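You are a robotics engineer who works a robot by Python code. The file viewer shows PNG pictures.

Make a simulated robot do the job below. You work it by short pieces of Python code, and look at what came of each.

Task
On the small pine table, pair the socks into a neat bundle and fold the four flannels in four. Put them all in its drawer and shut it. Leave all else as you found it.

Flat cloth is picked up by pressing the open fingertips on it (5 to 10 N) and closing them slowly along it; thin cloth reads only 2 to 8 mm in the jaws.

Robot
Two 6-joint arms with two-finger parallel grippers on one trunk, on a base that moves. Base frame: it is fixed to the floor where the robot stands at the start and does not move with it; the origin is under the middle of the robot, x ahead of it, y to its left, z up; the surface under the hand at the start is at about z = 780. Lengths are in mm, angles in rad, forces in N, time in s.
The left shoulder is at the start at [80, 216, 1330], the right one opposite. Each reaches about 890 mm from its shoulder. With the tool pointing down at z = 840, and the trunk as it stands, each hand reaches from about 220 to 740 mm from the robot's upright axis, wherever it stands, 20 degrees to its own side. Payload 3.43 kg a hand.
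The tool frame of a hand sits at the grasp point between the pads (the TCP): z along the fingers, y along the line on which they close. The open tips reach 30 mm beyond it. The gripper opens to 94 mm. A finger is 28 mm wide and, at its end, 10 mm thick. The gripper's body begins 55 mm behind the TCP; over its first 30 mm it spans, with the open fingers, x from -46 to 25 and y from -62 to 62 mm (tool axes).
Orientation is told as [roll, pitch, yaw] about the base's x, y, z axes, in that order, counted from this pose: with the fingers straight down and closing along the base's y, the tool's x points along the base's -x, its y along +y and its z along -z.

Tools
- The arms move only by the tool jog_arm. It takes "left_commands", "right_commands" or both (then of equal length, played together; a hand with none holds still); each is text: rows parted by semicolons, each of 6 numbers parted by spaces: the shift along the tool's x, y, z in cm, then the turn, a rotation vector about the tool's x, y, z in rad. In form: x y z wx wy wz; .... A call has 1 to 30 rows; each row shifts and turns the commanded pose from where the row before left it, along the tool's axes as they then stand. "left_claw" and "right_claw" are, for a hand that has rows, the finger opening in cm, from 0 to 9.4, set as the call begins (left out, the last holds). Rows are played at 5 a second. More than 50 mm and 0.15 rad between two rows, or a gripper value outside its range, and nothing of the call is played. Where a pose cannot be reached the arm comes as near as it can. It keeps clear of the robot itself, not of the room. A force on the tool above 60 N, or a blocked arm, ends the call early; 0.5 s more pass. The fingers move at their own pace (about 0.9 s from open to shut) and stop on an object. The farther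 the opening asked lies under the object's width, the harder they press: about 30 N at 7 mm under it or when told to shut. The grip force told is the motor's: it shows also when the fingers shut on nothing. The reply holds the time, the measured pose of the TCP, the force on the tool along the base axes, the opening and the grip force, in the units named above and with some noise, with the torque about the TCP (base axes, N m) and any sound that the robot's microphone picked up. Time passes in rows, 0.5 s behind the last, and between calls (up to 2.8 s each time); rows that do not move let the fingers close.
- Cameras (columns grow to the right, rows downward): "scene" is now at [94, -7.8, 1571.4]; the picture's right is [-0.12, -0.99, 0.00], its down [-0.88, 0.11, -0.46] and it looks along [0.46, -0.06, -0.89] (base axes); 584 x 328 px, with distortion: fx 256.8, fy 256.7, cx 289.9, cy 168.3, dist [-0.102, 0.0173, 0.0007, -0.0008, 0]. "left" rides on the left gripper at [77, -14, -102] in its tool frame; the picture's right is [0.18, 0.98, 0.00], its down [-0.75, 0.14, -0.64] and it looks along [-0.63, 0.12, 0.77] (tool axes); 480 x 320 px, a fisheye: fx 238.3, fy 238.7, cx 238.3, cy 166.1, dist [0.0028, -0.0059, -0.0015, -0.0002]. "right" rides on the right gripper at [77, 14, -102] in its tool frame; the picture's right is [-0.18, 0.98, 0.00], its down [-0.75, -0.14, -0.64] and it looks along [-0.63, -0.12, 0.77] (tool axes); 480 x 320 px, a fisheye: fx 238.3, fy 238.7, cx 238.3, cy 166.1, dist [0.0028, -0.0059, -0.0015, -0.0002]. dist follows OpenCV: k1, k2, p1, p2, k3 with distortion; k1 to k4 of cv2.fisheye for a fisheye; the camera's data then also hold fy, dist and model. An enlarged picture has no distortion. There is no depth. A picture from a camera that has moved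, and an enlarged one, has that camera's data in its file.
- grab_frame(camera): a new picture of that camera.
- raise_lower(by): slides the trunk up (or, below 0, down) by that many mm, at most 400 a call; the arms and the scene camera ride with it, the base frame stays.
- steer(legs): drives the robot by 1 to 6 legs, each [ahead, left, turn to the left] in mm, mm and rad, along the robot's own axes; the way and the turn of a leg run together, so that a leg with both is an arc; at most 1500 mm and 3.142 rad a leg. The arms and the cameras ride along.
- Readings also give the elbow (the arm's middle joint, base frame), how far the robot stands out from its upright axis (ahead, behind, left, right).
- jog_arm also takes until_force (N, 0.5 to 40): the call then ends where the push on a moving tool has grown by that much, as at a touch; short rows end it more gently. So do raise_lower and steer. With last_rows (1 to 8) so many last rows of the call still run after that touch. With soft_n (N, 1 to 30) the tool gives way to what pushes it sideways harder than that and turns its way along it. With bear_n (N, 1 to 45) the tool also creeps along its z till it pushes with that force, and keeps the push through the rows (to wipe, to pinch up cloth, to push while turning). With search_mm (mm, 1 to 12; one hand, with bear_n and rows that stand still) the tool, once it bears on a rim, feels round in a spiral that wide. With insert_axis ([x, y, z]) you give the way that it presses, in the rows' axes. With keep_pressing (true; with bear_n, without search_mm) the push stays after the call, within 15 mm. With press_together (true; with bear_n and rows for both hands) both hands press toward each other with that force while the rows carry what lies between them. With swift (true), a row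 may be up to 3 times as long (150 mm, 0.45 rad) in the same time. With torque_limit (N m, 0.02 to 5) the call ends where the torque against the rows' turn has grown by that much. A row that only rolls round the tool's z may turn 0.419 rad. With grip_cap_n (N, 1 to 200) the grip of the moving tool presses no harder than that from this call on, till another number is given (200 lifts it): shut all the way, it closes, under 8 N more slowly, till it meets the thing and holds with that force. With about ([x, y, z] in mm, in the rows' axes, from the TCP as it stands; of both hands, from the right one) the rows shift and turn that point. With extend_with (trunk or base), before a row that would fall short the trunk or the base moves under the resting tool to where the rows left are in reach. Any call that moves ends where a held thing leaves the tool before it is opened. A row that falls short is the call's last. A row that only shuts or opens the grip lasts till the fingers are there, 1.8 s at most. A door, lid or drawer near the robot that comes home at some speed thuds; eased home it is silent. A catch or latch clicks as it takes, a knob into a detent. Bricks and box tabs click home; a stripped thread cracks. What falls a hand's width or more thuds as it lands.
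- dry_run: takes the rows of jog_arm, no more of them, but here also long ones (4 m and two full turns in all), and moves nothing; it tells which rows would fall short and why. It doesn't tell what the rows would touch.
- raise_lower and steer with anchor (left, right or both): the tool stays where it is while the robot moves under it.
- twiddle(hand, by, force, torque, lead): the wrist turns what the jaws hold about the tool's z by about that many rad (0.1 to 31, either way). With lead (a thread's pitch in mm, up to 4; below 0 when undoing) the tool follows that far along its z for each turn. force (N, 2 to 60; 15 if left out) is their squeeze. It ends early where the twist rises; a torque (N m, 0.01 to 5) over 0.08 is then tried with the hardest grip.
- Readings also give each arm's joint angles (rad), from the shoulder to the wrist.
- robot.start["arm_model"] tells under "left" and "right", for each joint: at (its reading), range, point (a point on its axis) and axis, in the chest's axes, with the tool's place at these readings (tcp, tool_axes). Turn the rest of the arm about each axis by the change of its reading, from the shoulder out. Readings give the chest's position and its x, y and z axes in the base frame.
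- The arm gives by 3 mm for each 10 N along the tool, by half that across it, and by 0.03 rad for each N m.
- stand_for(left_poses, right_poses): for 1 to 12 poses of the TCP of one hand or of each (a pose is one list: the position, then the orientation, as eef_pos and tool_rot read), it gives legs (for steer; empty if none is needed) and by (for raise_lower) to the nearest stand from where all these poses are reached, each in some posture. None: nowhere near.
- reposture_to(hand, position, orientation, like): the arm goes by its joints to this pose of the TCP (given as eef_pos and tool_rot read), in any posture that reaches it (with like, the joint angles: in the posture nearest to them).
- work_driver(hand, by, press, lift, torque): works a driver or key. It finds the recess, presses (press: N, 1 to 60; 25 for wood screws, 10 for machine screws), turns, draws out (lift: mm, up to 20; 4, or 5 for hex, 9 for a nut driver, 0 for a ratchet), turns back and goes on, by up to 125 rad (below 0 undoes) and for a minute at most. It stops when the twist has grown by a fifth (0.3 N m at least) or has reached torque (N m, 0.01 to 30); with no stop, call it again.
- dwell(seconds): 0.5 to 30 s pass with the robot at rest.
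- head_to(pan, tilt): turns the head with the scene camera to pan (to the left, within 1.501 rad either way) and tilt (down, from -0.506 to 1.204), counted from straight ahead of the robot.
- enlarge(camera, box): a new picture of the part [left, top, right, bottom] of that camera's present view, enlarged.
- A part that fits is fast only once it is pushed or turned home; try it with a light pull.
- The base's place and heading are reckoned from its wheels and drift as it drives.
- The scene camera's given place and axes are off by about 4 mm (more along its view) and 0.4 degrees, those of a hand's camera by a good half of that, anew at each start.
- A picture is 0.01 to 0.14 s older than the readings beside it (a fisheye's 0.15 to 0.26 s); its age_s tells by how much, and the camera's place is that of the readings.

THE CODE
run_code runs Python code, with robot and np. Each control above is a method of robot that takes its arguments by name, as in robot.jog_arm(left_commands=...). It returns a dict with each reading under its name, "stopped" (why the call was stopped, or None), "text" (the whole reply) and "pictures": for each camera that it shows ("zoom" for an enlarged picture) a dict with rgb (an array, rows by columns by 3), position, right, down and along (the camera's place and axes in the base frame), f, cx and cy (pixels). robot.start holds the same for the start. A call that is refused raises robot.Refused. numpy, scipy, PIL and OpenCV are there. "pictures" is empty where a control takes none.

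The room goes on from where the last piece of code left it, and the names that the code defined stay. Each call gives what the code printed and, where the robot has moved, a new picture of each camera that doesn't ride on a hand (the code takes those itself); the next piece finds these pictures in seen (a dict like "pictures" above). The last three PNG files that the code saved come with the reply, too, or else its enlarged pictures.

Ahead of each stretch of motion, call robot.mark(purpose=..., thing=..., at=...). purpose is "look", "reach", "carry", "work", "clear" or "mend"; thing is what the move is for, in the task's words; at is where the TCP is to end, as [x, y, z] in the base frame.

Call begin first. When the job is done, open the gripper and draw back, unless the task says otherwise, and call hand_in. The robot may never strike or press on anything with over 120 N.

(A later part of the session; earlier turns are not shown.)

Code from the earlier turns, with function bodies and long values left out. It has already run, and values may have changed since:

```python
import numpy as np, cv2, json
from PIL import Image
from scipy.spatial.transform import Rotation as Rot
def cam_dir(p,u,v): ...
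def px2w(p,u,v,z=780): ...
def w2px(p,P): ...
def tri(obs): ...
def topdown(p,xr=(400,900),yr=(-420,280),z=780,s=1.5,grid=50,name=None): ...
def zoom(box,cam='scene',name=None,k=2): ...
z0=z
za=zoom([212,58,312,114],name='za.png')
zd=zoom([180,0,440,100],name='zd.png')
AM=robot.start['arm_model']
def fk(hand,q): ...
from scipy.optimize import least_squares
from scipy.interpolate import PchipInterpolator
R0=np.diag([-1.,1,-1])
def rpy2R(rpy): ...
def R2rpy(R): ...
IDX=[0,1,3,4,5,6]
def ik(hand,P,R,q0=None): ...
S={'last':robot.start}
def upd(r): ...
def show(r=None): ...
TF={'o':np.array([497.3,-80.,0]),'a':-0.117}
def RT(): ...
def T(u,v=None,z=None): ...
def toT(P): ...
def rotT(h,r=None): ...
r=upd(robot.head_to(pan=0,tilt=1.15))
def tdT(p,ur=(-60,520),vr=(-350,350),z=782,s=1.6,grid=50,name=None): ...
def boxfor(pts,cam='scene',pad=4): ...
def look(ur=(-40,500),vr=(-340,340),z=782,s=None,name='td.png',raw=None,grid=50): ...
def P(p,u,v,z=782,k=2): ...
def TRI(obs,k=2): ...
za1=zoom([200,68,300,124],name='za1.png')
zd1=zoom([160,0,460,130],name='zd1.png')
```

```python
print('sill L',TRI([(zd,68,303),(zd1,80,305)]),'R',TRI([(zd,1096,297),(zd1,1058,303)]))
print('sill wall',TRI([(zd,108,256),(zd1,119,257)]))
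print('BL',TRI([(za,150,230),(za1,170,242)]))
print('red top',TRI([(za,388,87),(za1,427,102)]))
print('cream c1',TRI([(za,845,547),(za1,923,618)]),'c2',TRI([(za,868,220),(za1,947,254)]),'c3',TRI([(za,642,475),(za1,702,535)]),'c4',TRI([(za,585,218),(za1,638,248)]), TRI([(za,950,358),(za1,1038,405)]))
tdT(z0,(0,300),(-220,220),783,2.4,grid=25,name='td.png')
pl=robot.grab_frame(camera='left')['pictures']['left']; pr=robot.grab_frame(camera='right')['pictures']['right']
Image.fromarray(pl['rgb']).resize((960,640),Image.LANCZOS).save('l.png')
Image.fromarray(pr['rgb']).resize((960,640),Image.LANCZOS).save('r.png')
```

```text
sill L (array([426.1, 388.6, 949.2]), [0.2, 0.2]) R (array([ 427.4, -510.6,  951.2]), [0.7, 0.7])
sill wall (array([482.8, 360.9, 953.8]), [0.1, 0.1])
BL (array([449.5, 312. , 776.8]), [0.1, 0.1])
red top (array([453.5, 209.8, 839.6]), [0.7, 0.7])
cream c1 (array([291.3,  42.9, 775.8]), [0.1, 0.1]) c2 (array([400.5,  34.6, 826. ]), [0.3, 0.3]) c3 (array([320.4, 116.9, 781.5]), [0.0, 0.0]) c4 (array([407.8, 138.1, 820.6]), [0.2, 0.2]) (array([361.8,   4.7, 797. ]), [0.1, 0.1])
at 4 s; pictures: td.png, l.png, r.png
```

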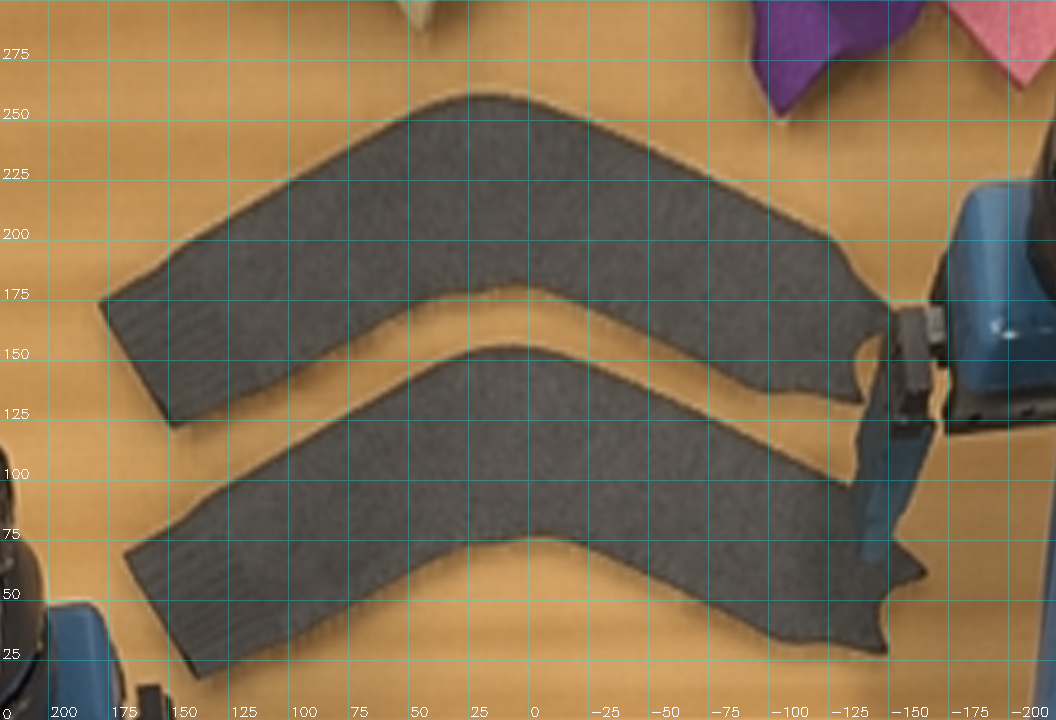

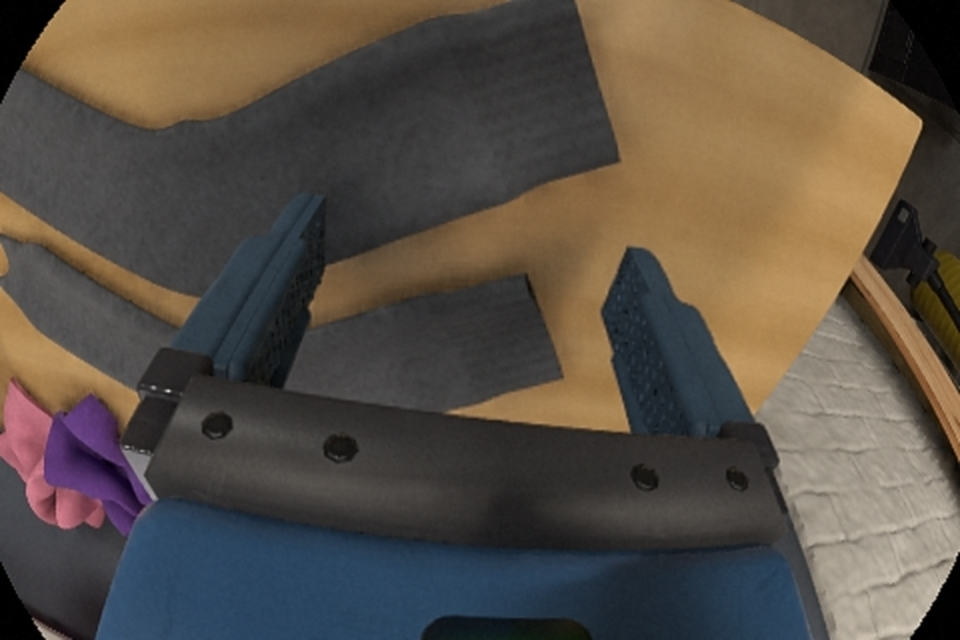

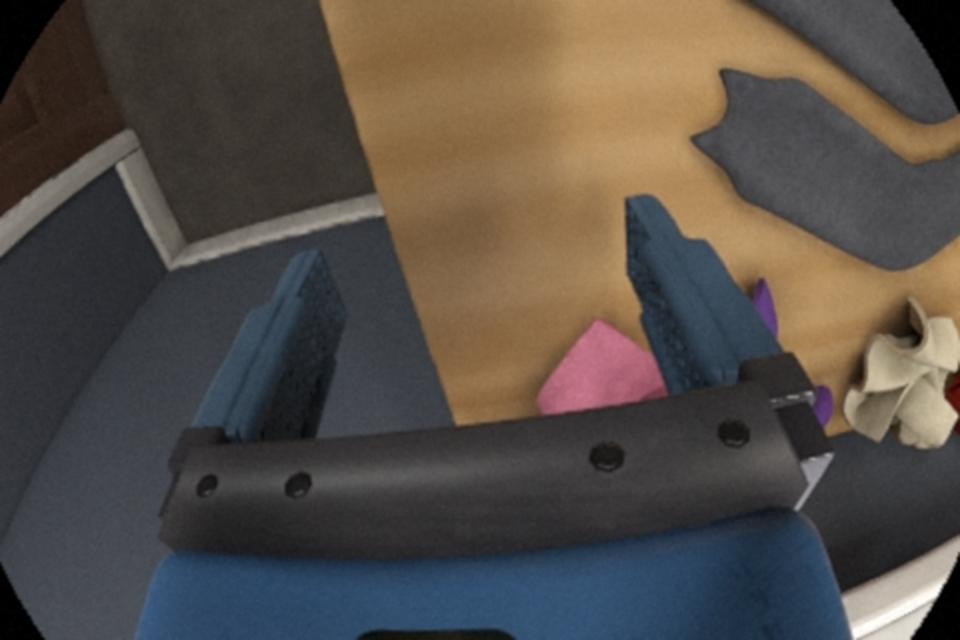

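```python
for z_ in (780,784):
    print(z_,'left: near cuff',P(pl,619,161,z_),'far cuff',P(pl,526,274,z_),P(pl,562,377,z_),'FL',P(pl,921,122,z_))
    print(z_,'right: far toe',P(pr,722,69,z_),P(pr,692,138,z_),'pink',P(pr,598,320,z_))
zlc=zoom([220,110,320,210],cam='left',name='zlc.png')
zs=zoom([225,120,345,195],name='zs.png')
```

```text
780 left: near cuff [ 64.7 169.  780. ] far cuff [119.8 147.5 780. ] [173.9 180.  780. ] FL [ -6.5 308.1 780. ]
780 right: far toe [ 131.8 -138.9  780. ] [ 165.9 -155.   780. ] pink [ 269.5 -206.8  780. ]
784 left: near cuff [ 63.6 167.5 784. ] far cuff [117.3 146.5 784. ] [170.1 178.2 784. ] FL [ -5.9 303.2 784. ]
784 right: far toe [ 131.1 -141.   784. ] [ 164.5 -156.8  784. ] pink [ 266.1 -207.6  784. ]
at 4 s; pictures: zlc.png, zs.png
```

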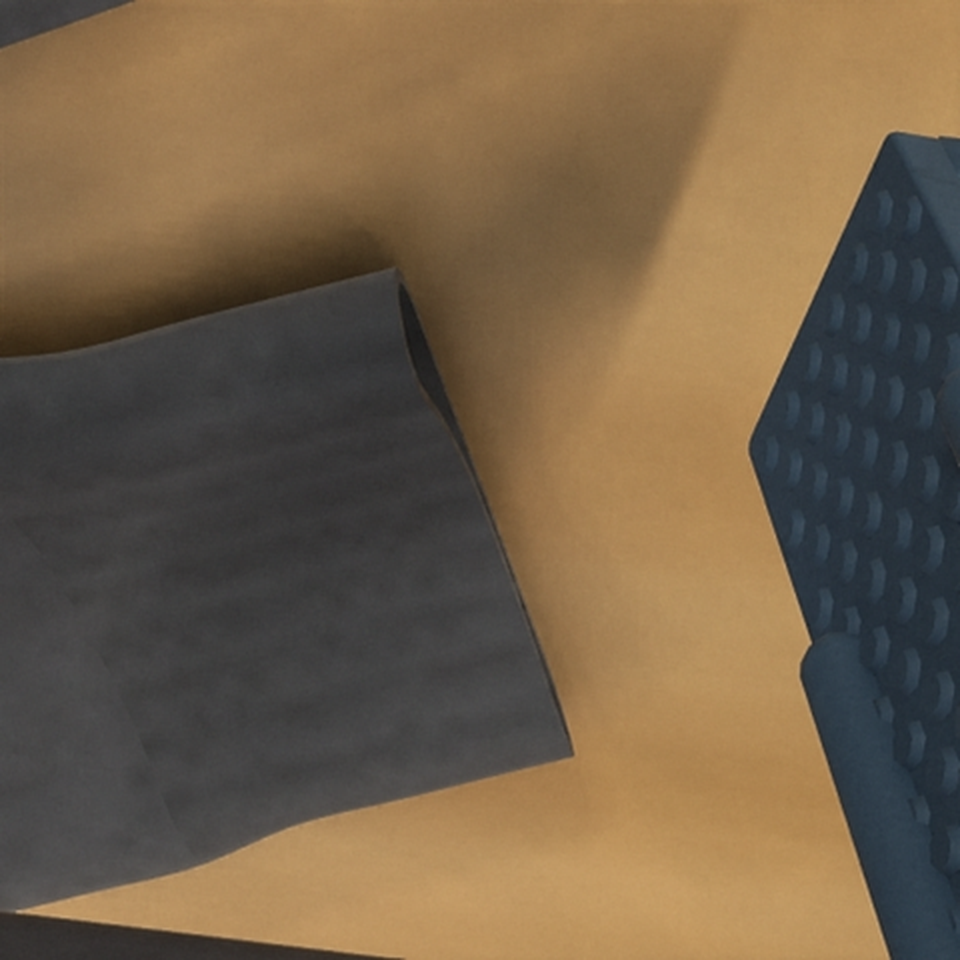

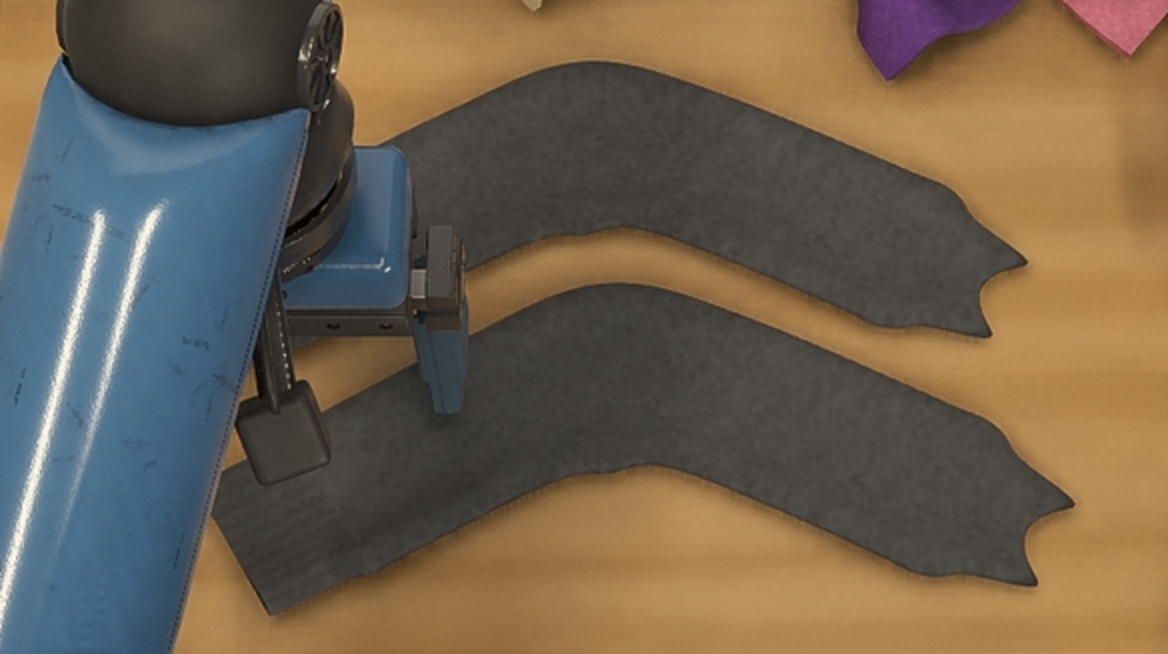

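```python
def RR(yaw=0,tilt=0,roll=0): return Rot.from_euler('xyz',[roll,-tilt,yaw]).as_matrix()@R0   # table frame
def pose(w):
    if len(w)==2: return np.array(w[0],float),np.array(w[1],float)
    return np.array(w[:3],float),RR(*w[3:])
CMD={}
def meas(h):
    r=S['last']; return toT(r[h+'_eef_pos']),RT().T@rpy2R(r[h+'_tool_rot'])
def cur(h):
    m=meas(h)
    if h in CMD:
        p,R=CMD[h]
        if np.linalg.norm(p-m[0])>3.5: p=m[0]
        if Rot.from_matrix(R.T@m[1]).magnitude()>0.02: R=m[1]
        return p,R
    return m
def plan(paths,step=40,astep=0.13,ease=True,hold=0,pre=0):
    hs=list(paths); n=len(paths[hs[0]])
    PP={h:[cur(h)]+[pose(w) for w in paths[h]] for h in hs}
    d=[]
    for i in range(n):
        d.append(max(1e-3,max(max(np.linalg.norm(PP[h][i+1][0]-PP[h][i][0])/step,Rot.from_matrix(PP[h][i][1].T@PP[h][i+1][1]).magnitude()/astep) for h in hs)))
    s=np.r_[0,np.cumsum(d)]; ss=np.linspace(0,s[-1],400); F={}
    for h in hs:
        Rm=PP[h][len(PP[h])//2][1]
        X=np.array([np.r_[p,Rot.from_matrix(Rm.T@R).as_rotvec()] for p,R in PP[h]])
        F[h]=(PchipInterpolator(s,X),Rm)
    dl=np.max([np.maximum(np.linalg.norm(np.diff(F[h][0](ss)[:,:3],axis=0),axis=1)/step,np.linalg.norm(np.diff(F[h][0](ss)[:,3:],axis=0),axis=1)/astep) for h in hs],axis=0)
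    L=np.r_[0,np.cumsum(dl+1e-9)]
    N=max(1,int(np.ceil(L[-1]+(1.0 if ease and L[-1]>1.5 else 0)-1e-3)))
    w=np.ones(N)
    if ease and N>2: w[0]=0.55; w[-1]=0.45
    sk=np.interp(np.cumsum(w)/w.sum()*L[-1],L,ss)
    out={}
    for h in hs:
        X=F[h][0](sk); seq=[PP[h][0]]*(1+pre)+[(x[:3],F[h][1]@Rot.from_rotvec(x[3:]).as_matrix()) for x in X]
        out[h]=seq+[seq[-1]]*hold
    return out
def rows(seq):
    return [np.r_[R.T@(q-p)/10,Rot.from_matrix(R.T@Q).as_rotvec()] for (p,R),(q,Q) in zip(seq[:-1],seq[1:])]
def txt(rs): return '; '.join(' '.join('%.4f'%x for x in r) for r in rs)
def go(L=None,R=None,lc=None,rc=None,step=40,astep=0.13,ease=True,hold=0,pre=0,dry=False,quiet=False,**kw):
    paths={h:p for h,p in (('left',L),('right',R)) if p is not None}
    pl_=plan(paths,step,astep,ease,hold,pre); rs={h:rows(pl_[h]) for h in pl_}
    n=len(next(iter(rs.values())))
    if dry:
        a={h+'_commands':txt(rs[h][:30]) for h in rs}
        r=robot.dry_run(**a); print(n,'rows;',r['text']); return r
    for i in range(0,n,30):
        a={h+'_commands':txt(rs[h][i:i+30]) for h in rs}
        if lc is not None: a['left_claw']=lc/10
        if rc is not None: a['right_claw']=rc/10
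        r=upd(robot.jog_arm(**a,**kw))
        if r['stopped']: break
    for h in pl_: CMD[h]=pl_[h][-1]
    if r['stopped'] or 'bear_n' in kw:
        for h in pl_: CMD[h]=(meas(h)[0],CMD[h][1])
    if not quiet: show(); extra(r)
    return r
KEYS=('t:','left_','right_','trunk travel','robot x','stands out','chest ','head pan')
def extra(r):
    for l in r['text'].split('\n'):
        if l and not l.startswith(KEYS): print('  >>',l)
def still(hs,n=3,lc=None,rc=None,**kw):
    a={h+'_commands':txt([np.zeros(6)]*n) for h in hs}
    if lc is not None: a['left_claw']=lc/10
    if rc is not None: a['right_claw']=rc/10
    r=upd(robot.jog_arm(**a,**kw))
    if 'bear_n' in kw:
        for h in hs: CMD[h]=(meas(h)[0],cur(h)[1])
    show(); extra(r); return r
def mark(purpose,thing,w): robot.mark(purpose=purpose,thing=thing,at=[float(round(x,1)) for x in T(np.array(w[:3],float))])
def hand(h,name=None,k=2):
    p=robot.grab_frame(camera=h)['pictures'][h]
    Image.fromarray(p['rgb']).resize((480*k,320*k),Image.LANCZOS).save(name or h+'.png'); return p
Lp=[[160,126,838,0.42],[166,127,820,0.48]]; Rp=[[170,-112,842,-0.42],[170,-102,820,-0.455]]
go(Lp,Rp,dry=True)
mark('reach','socks',Lp[-1])
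go(Lp,Rp,lc=44,rc=44)
hand('left');hand('right');look()
```

```text
6 rows; every row is in reach
t 5.3 stopped None
  left uvz [166.2 127.  820.4] rot [0.    0.    0.478] F [-1.6, -0.4, 2.2] open 43.6 gf 0.1
  right uvz [ 169.9 -101.6  820.1] rot [-0.    -0.002 -0.455] F [-2.7, 1.1, 2.6] open 44.3 gf 0.0
  chest [152.9, -36.4, 1329.9] base [156.2, -35.2, -0.118]
  >> left joints allow a turn about the tool's z of: [3.665, -2.269]
  >> right joints allow a turn about the tool's z of: [2.269, -3.665]
at 5 s; pictures: scene, left.png, right.png, td.png
```

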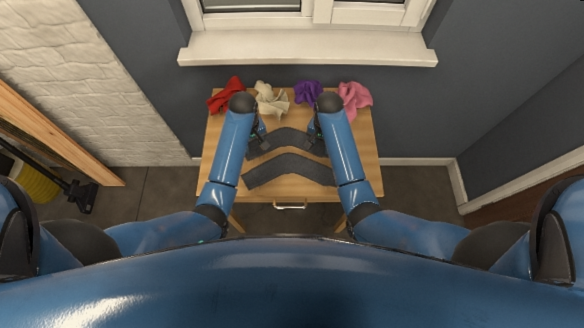

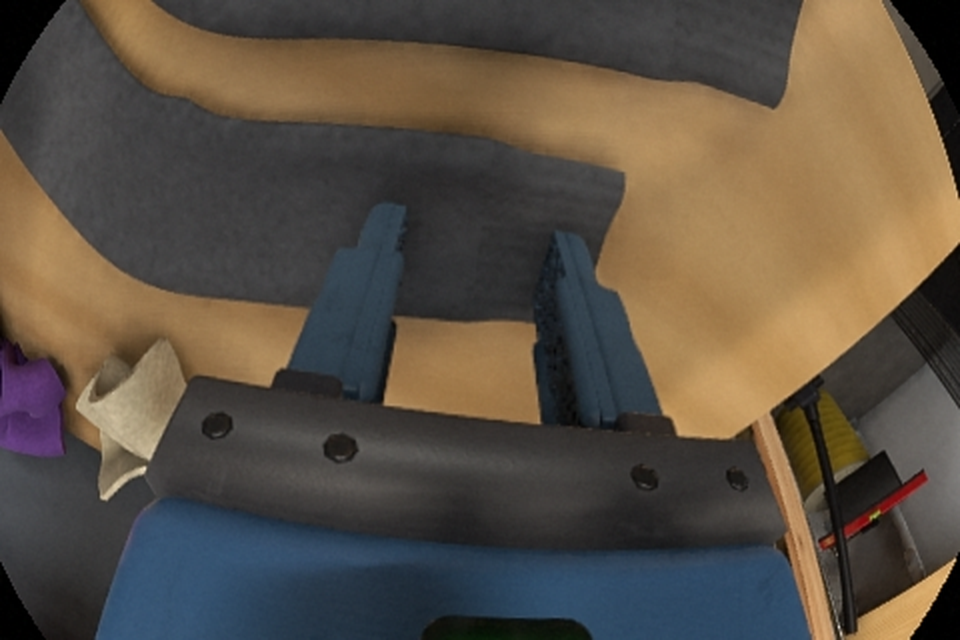

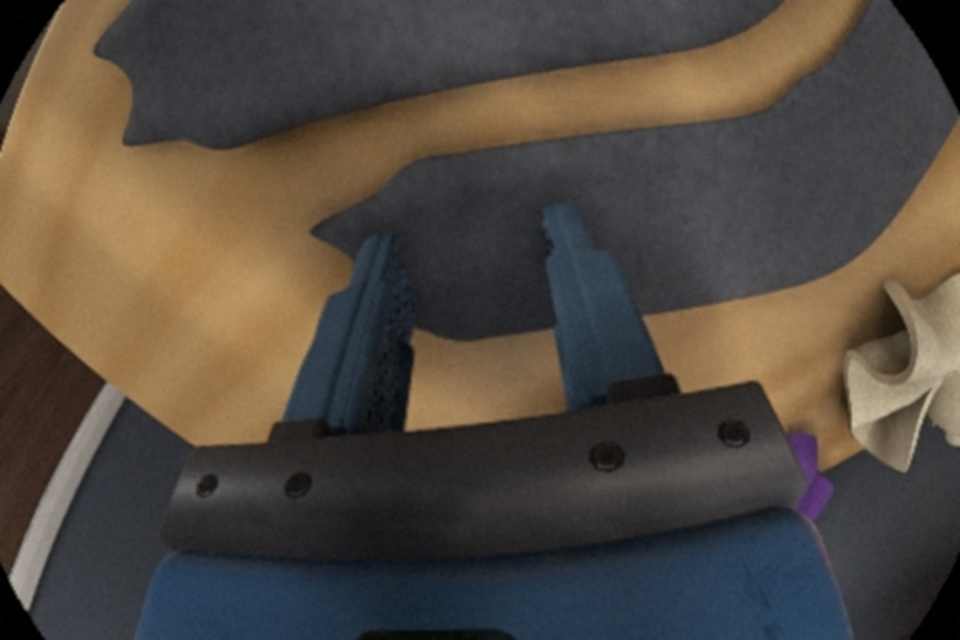

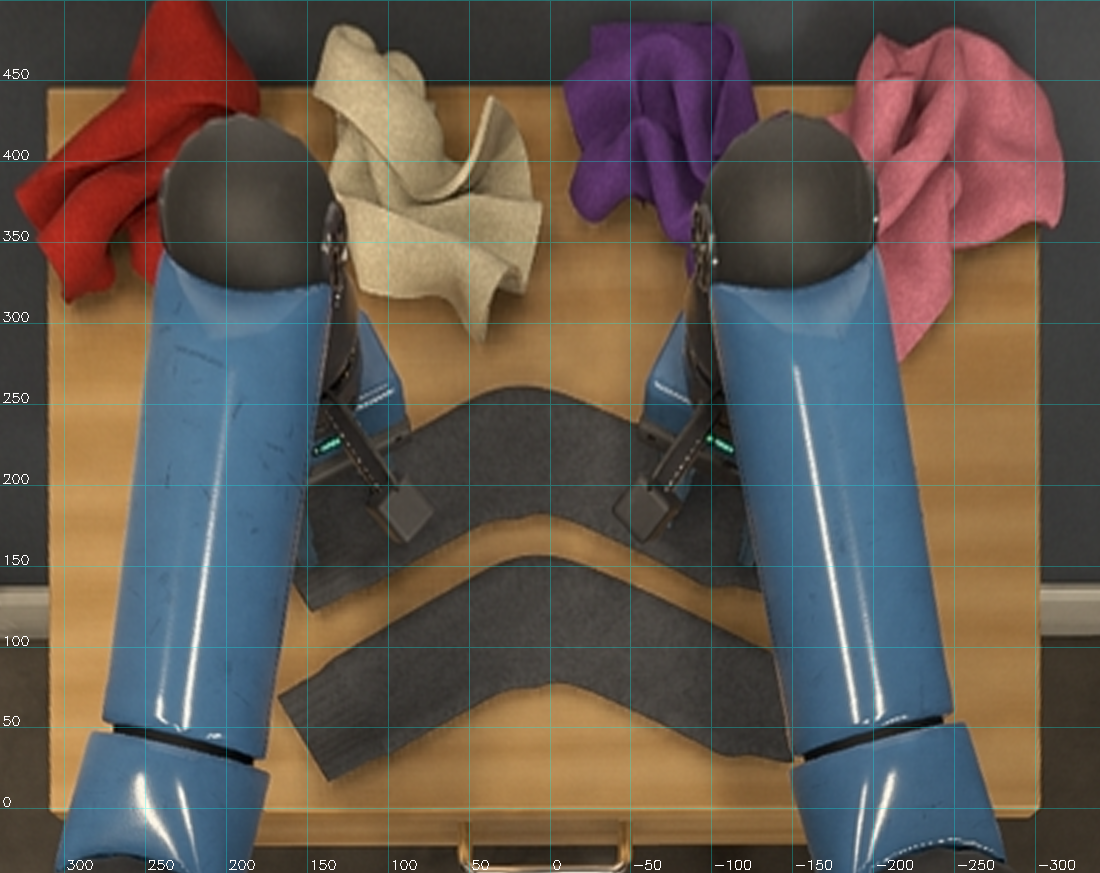

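```python
mark('reach','socks',[166,127,812])
r=still(['left','right'],n=5,bear_n=7)
hand('left','l0.png')
```

```text
t 6.7 stopped None
  left uvz [165.7 127.1 814.9] rot [ 0.    -0.002  0.477] F [-1.6, 0.4, 1.6] open 43.6 gf 0.2
  right uvz [ 170.  -102.4  813.9] rot [ 0.002 -0.002 -0.454] F [-0.8, -1.2, 1.9] open 44.3 gf 0.1
  chest [152.9, -36.2, 1329.9] base [156.2, -35.2, -0.118]
  >> left joints allow a turn about the tool's z of: [3.665, -2.269]
  >> right joints allow a turn about the tool's z of: [2.269, -3.665]
at 7 s; pictures: scene, l0.png
```

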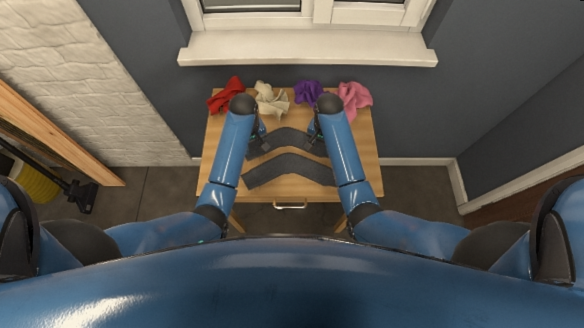

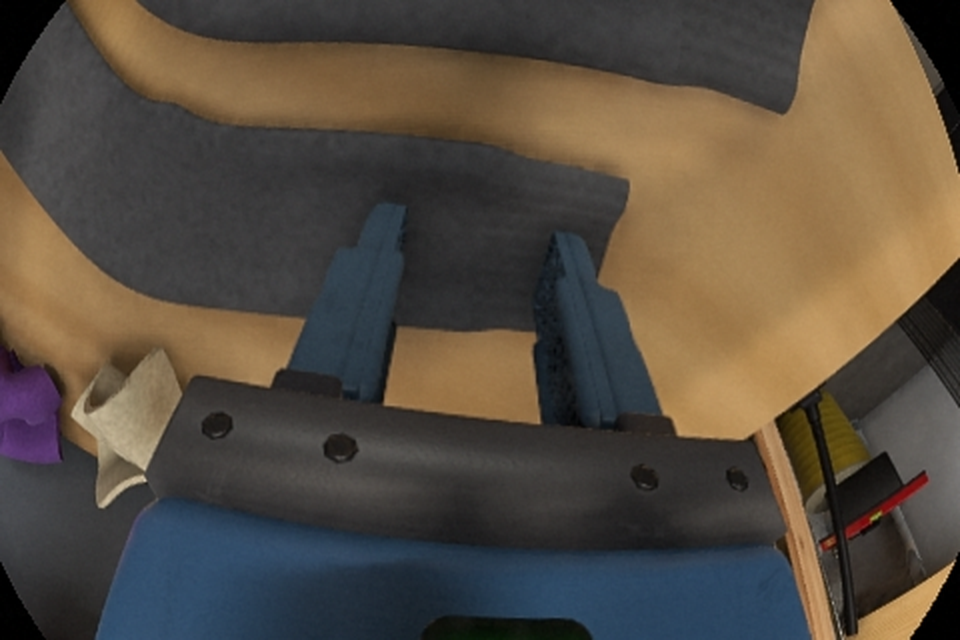

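```python
r=still(['left','right'],n=7,bear_n=8)
hand('left','l0.png')
```

```text
t 8.3 stopped None
  left uvz [165.9 127.1 812.4] rot [ 0.    -0.004  0.477] F [-2.0, 1.4, 10.4] open 43.6 gf 0.5
  right uvz [ 169.4 -102.2  812.5] rot [ 0.003 -0.005 -0.454] F [-0.8, -1.5, 7.4] open 44.3 gf 0.0
  chest [151.2, -36.0, 1330.0] base [156.2, -35.2, -0.118]
  >> left joints allow a turn about the tool's z of: [3.665, -2.269]
  >> right joints allow a turn about the tool's z of: [2.269, -3.665]
at 8 s; pictures: scene, l0.png
```

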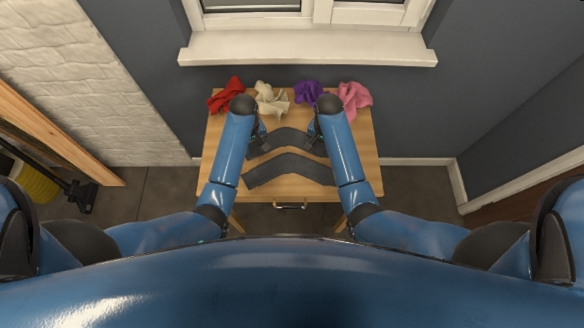

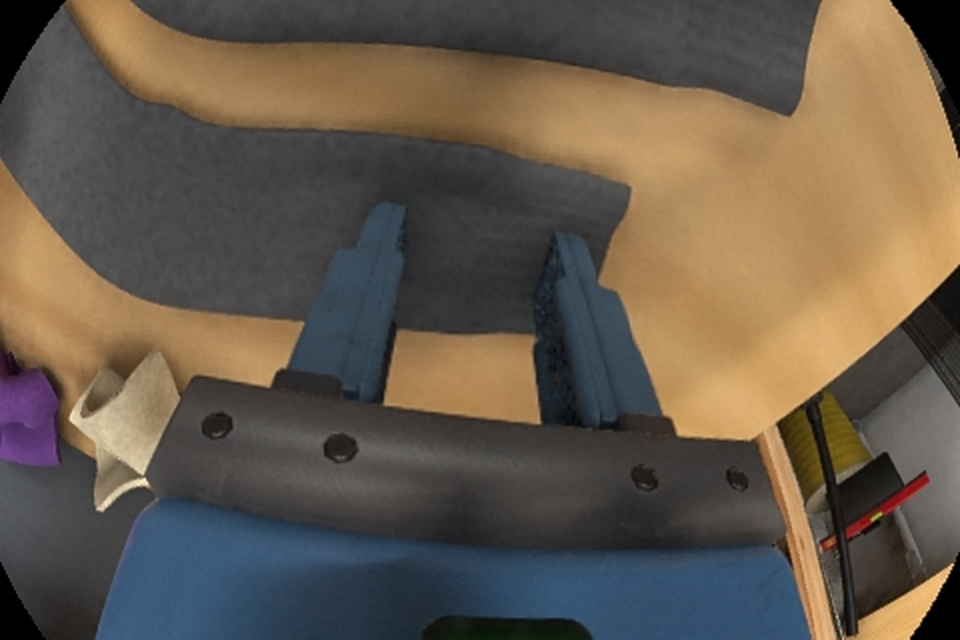

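```python
def rawrows(L=None,R=None,lc=None,rc=None,**kw):
    a={}
    if L is not None: a['left_commands']=txt([np.r_[np.array(x[:3])/10,x[3:] if len(x)>3 else [0,0,0]] for x in L])
    if R is not None: a['right_commands']=txt([np.r_[np.array(x[:3])/10,x[3:] if len(x)>3 else [0,0,0]] for x in R])
    if lc is not None: a['left_claw']=lc/10
    if rc is not None: a['right_claw']=rc/10
    r=upd(robot.jog_arm(**a,**kw))
    for h,x in (('left',L),('right',R)):
        if x is not None: CMD[h]=(meas(h)[0],cur(h)[1])
    show(); extra(r); return r
Z=[0,0,0]
r=rawrows(L=[[0,-5,0],[0,-6,0],[0,-4,0],Z,Z],R=[[0,5,0],[0,6,0],[0,4,0],Z,Z],lc=0,rc=0,bear_n=8)
hand('left');hand('right');look((0,300),(-220,220))
```

```text
t 9.8 stopped None
  left uvz [173.  112.9 812.6] rot [ 0.    -0.007  0.477] F [-1.5, 1.3, 9.0] open 5.4 gf 4.8
  right uvz [176.5 -88.1 812.7] rot [ 0.004 -0.002 -0.454] F [-0.7, 0.3, 4.0] open 3.6 gf 30.2
  chest [151.6, -36.0, 1329.9] base [156.2, -35.2, -0.118]
  >> left joints allow a turn about the tool's z of: [3.665, -2.269]
  >> right joints allow a turn about the tool's z of: [2.269, -3.665]
at 10 s; pictures: scene, left.png, right.png, td.png
```

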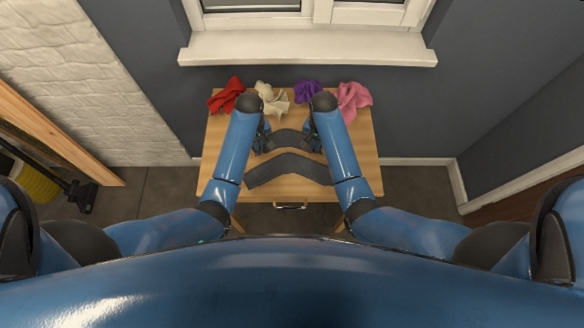

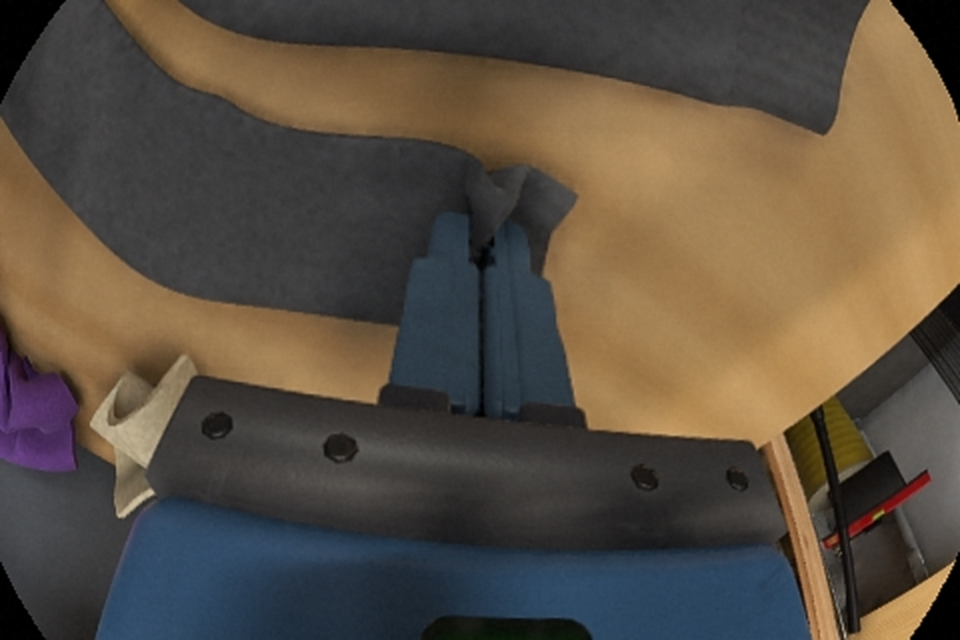

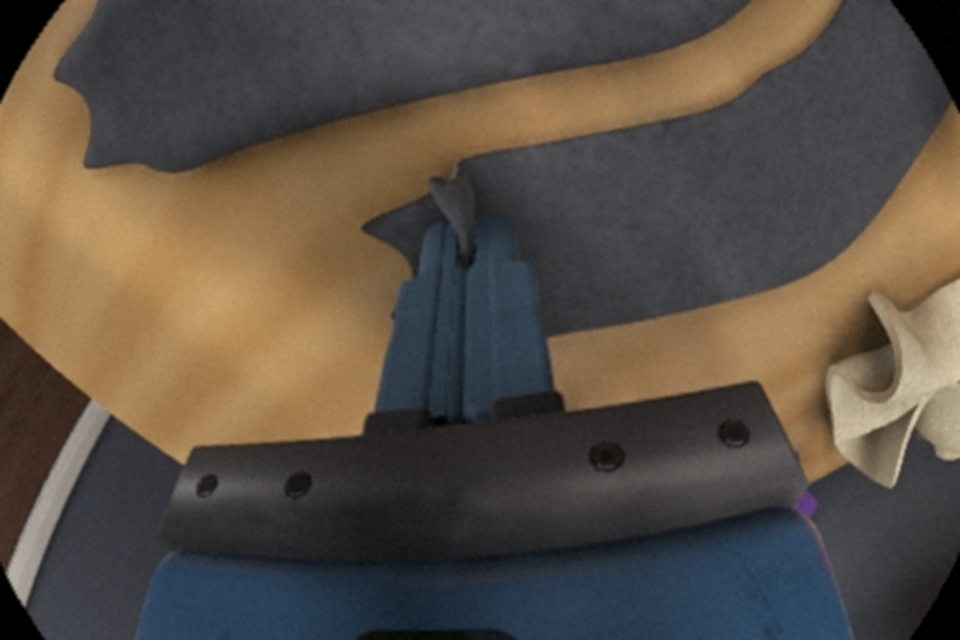

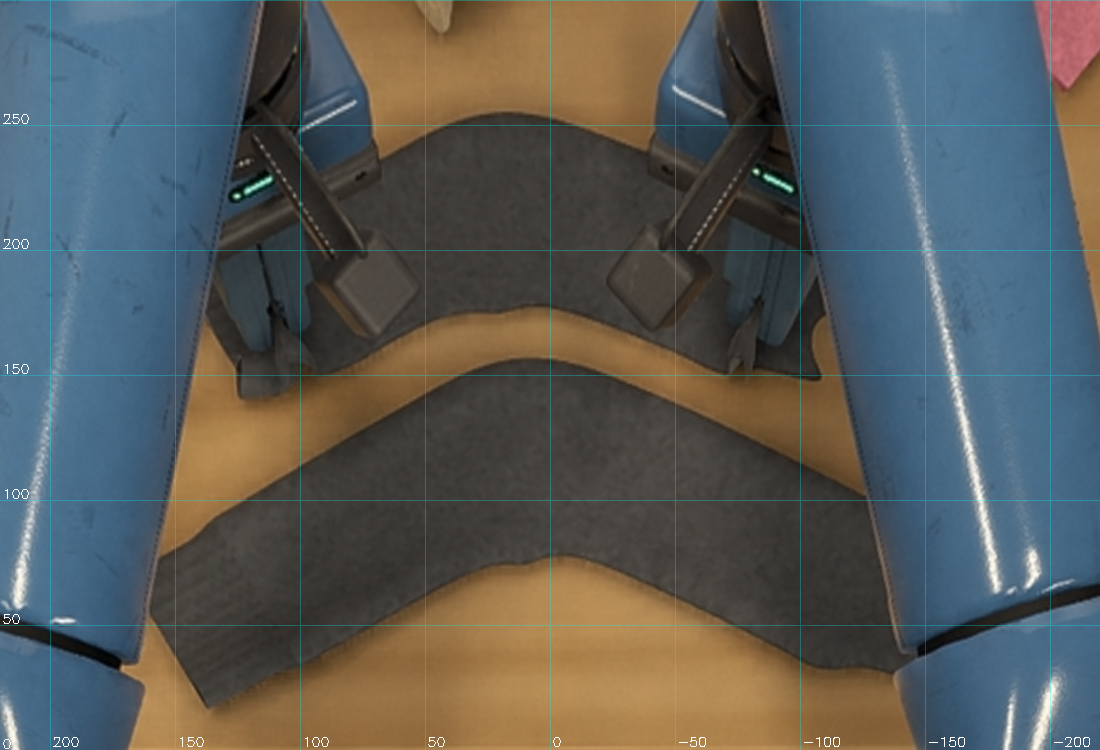

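```python
Lp=[[168,112,850,0.477,0.0],[135,108,868,0.477,0.0],[92,104,850,0.477]]; Rp=[[171,-89,850,-0.454,0.0],[138,-93,868,-0.454,0.0],[95,-97,850,-0.454]]
go(Lp,Rp,dry=True,step=25)
mark('carry','socks',[68,102,818])
go(Lp,Rp,step=25,pre=1)
hand('left');hand('right');look((0,300),(-220,220))
```

```text
7 rows; every row is in reach
t 11.9 stopped None
  left uvz [ 91.3 104.2 846.9] rot [ 0.002 -0.007  0.477] F [1.1, -0.2, 1.0] open 5.0 gf 3.1
  right uvz [ 94.5 -97.4 847.3] rot [ 0.002 -0.002 -0.454] F [-1.6, 0.2, 1.9] open 3.6 gf 30.1
  chest [153.0, -36.2, 1329.9] base [156.2, -35.2, -0.118]
  >> left joints allow a turn about the tool's z of: [3.665, -2.094]
  >> right joints allow a turn about the tool's z of: [2.094, -3.665]
at 12 s; pictures: scene, left.png, right.png, td.png
```

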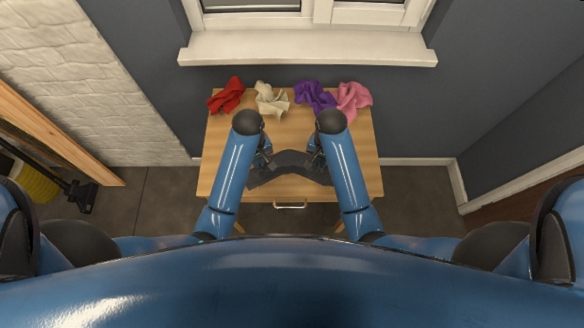

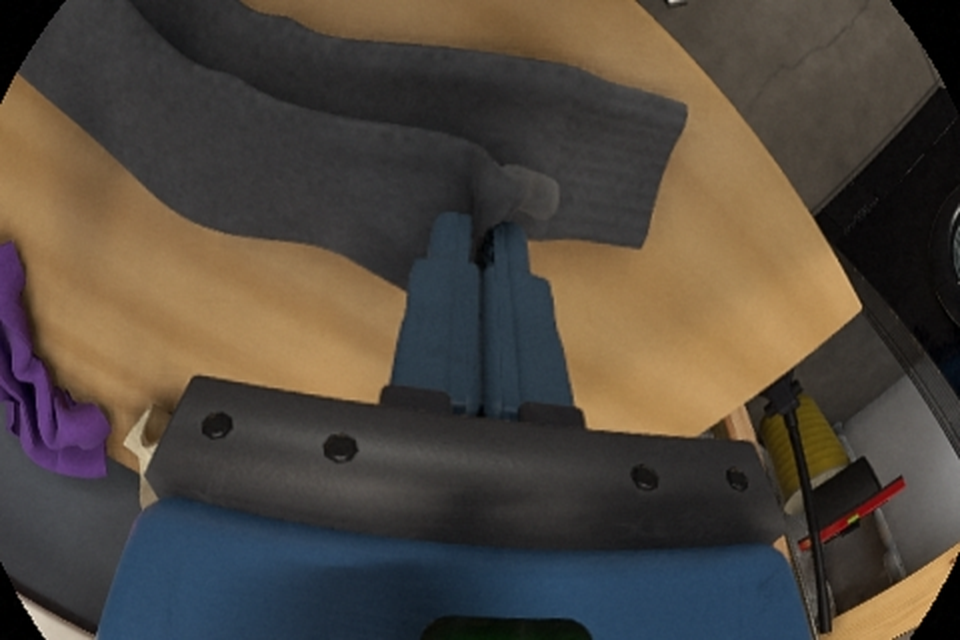

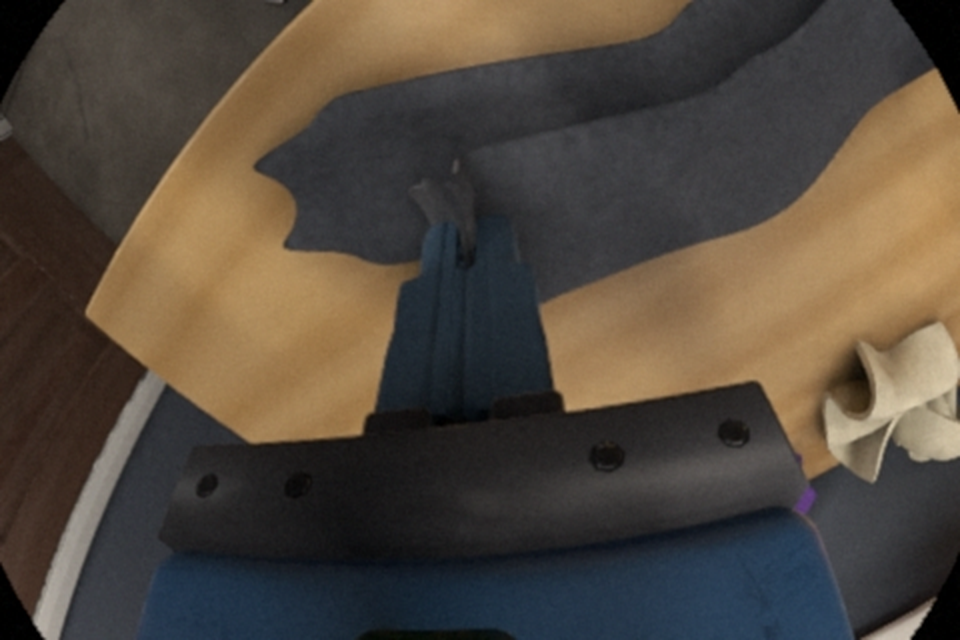

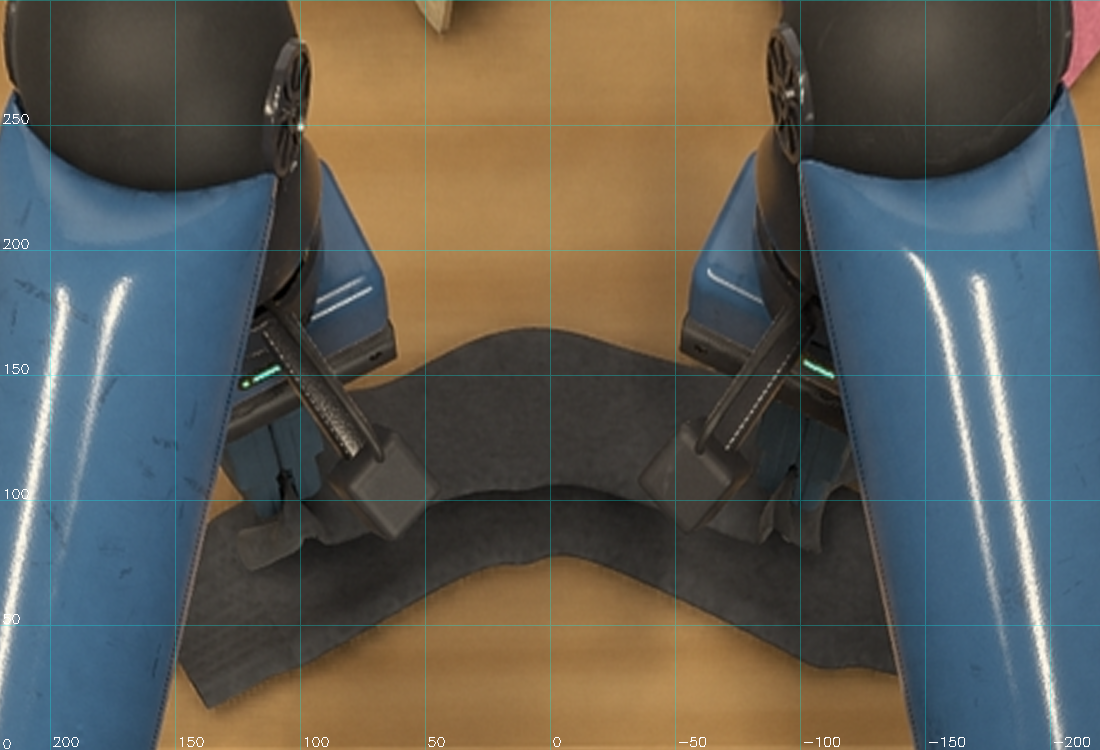

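```python
go([[76,103,830,0.477],[70,102,817,0.477]],[[79,-98,830,-0.454],[73,-99,817,-0.454]],step=20)
mark('clear','socks',[63,115,819])
r=rawrows(L=[[0,4,0],[0,6,0],[0,4,-2]],R=[[0,-4,0],[0,-6,0],[0,-4,-2]],lc=46,rc=46)
hand('left');hand('right');look((0,300),(-220,220))
```

```text
t 13.2 stopped None
  left uvz [ 70.  102.4 815.6] rot [ 0.    -0.009  0.477] F [-1.4, 1.3, 7.2] open 5.0 gf 3.7
  right uvz [ 72.8 -99.5 814.7] rot [ 0.004 -0.002 -0.454] F [-1.2, -2.3, 4.2] open 3.6 gf 29.9
  chest [152.3, -36.0, 1330.0] base [156.3, -35.2, -0.118]
  >> left joints allow a turn about the tool's z of: [3.665, -2.094]
  >> right joints allow a turn about the tool's z of: [2.094, -3.665]
t 14.3 stopped None
  left uvz [ 63.6 114.6 816.1] rot [ 0.002 -0.002  0.477] F [-1.0, 1.0, 1.9] open 45.7 gf 0.0
  right uvz [  66.5 -112.1  816.2] rot [-0.003 -0.002 -0.454] F [-3.0, 0.1, 2.6] open 46.1 gf 0.0
  chest [152.7, -36.2, 1329.8] base [156.2, -35.2, -0.118]
  >> left joints allow a turn about the tool's z of: [3.665, -2.094]
  >> right joints allow a turn about the tool's z of: [2.269, -3.665]
at 14 s; pictures: scene, left.png, right.png, td.png
```

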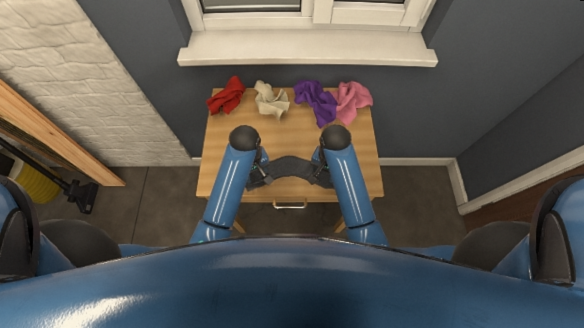

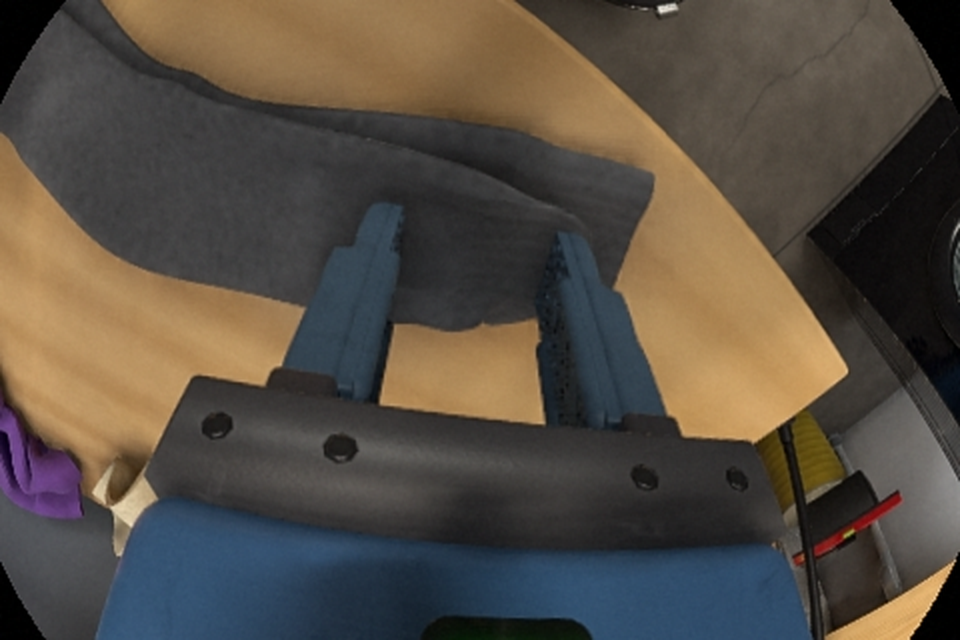

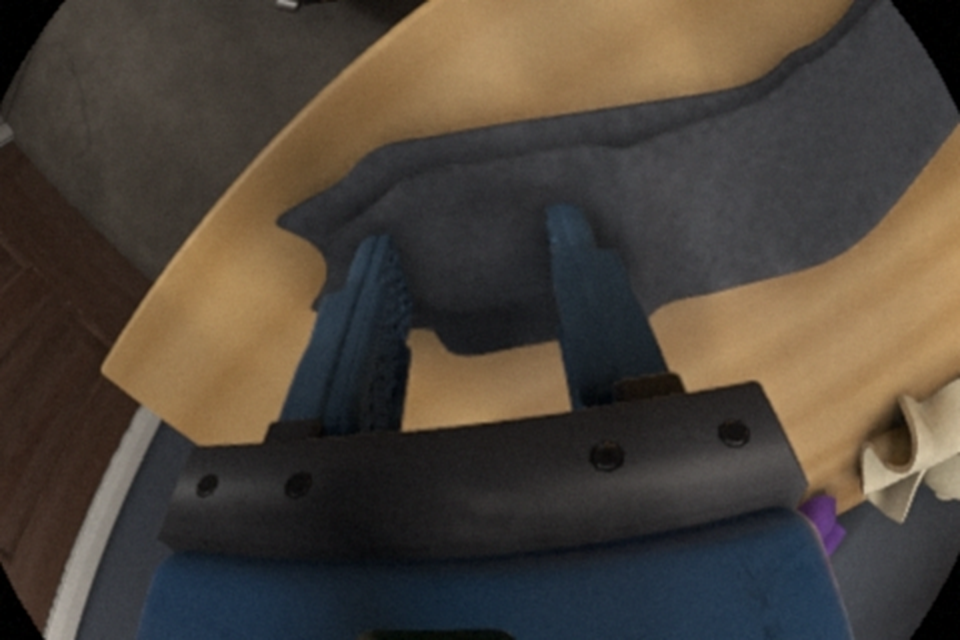

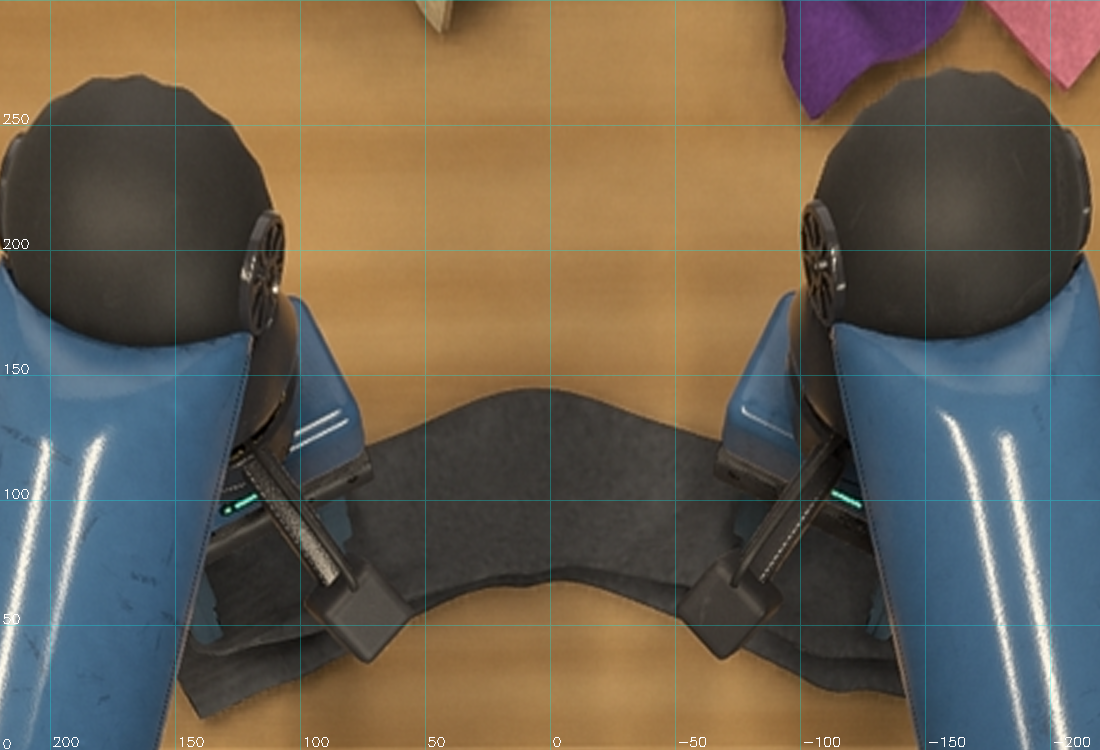

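```python
zl=zoom([190,50,350,190],cam='left',name='zl.png'); zr=zoom([120,50,280,190],cam='right',name='zr.png')
pl=robot.grab_frame(camera='left')['pictures']['left']; pr=robot.grab_frame(camera='right')['pictures']['right']
a=tdT(pl,(-10,170),(0,200),784,3,grid=25,name='tl.png'); b=tdT(pr,(-10,170),(-200,0),784,3,grid=25,name='tr.png')
Image.fromarray(np.hstack([np.array(Image.open('tl.png')),np.array(Image.open('tr.png'))])).save('t.png')
Image.open('zl.png').save('zl_.png');Image.open('zr.png').save('zr_.png')
```

```text
at 14 s; pictures: t.png, zl_.png, zr_.png
```

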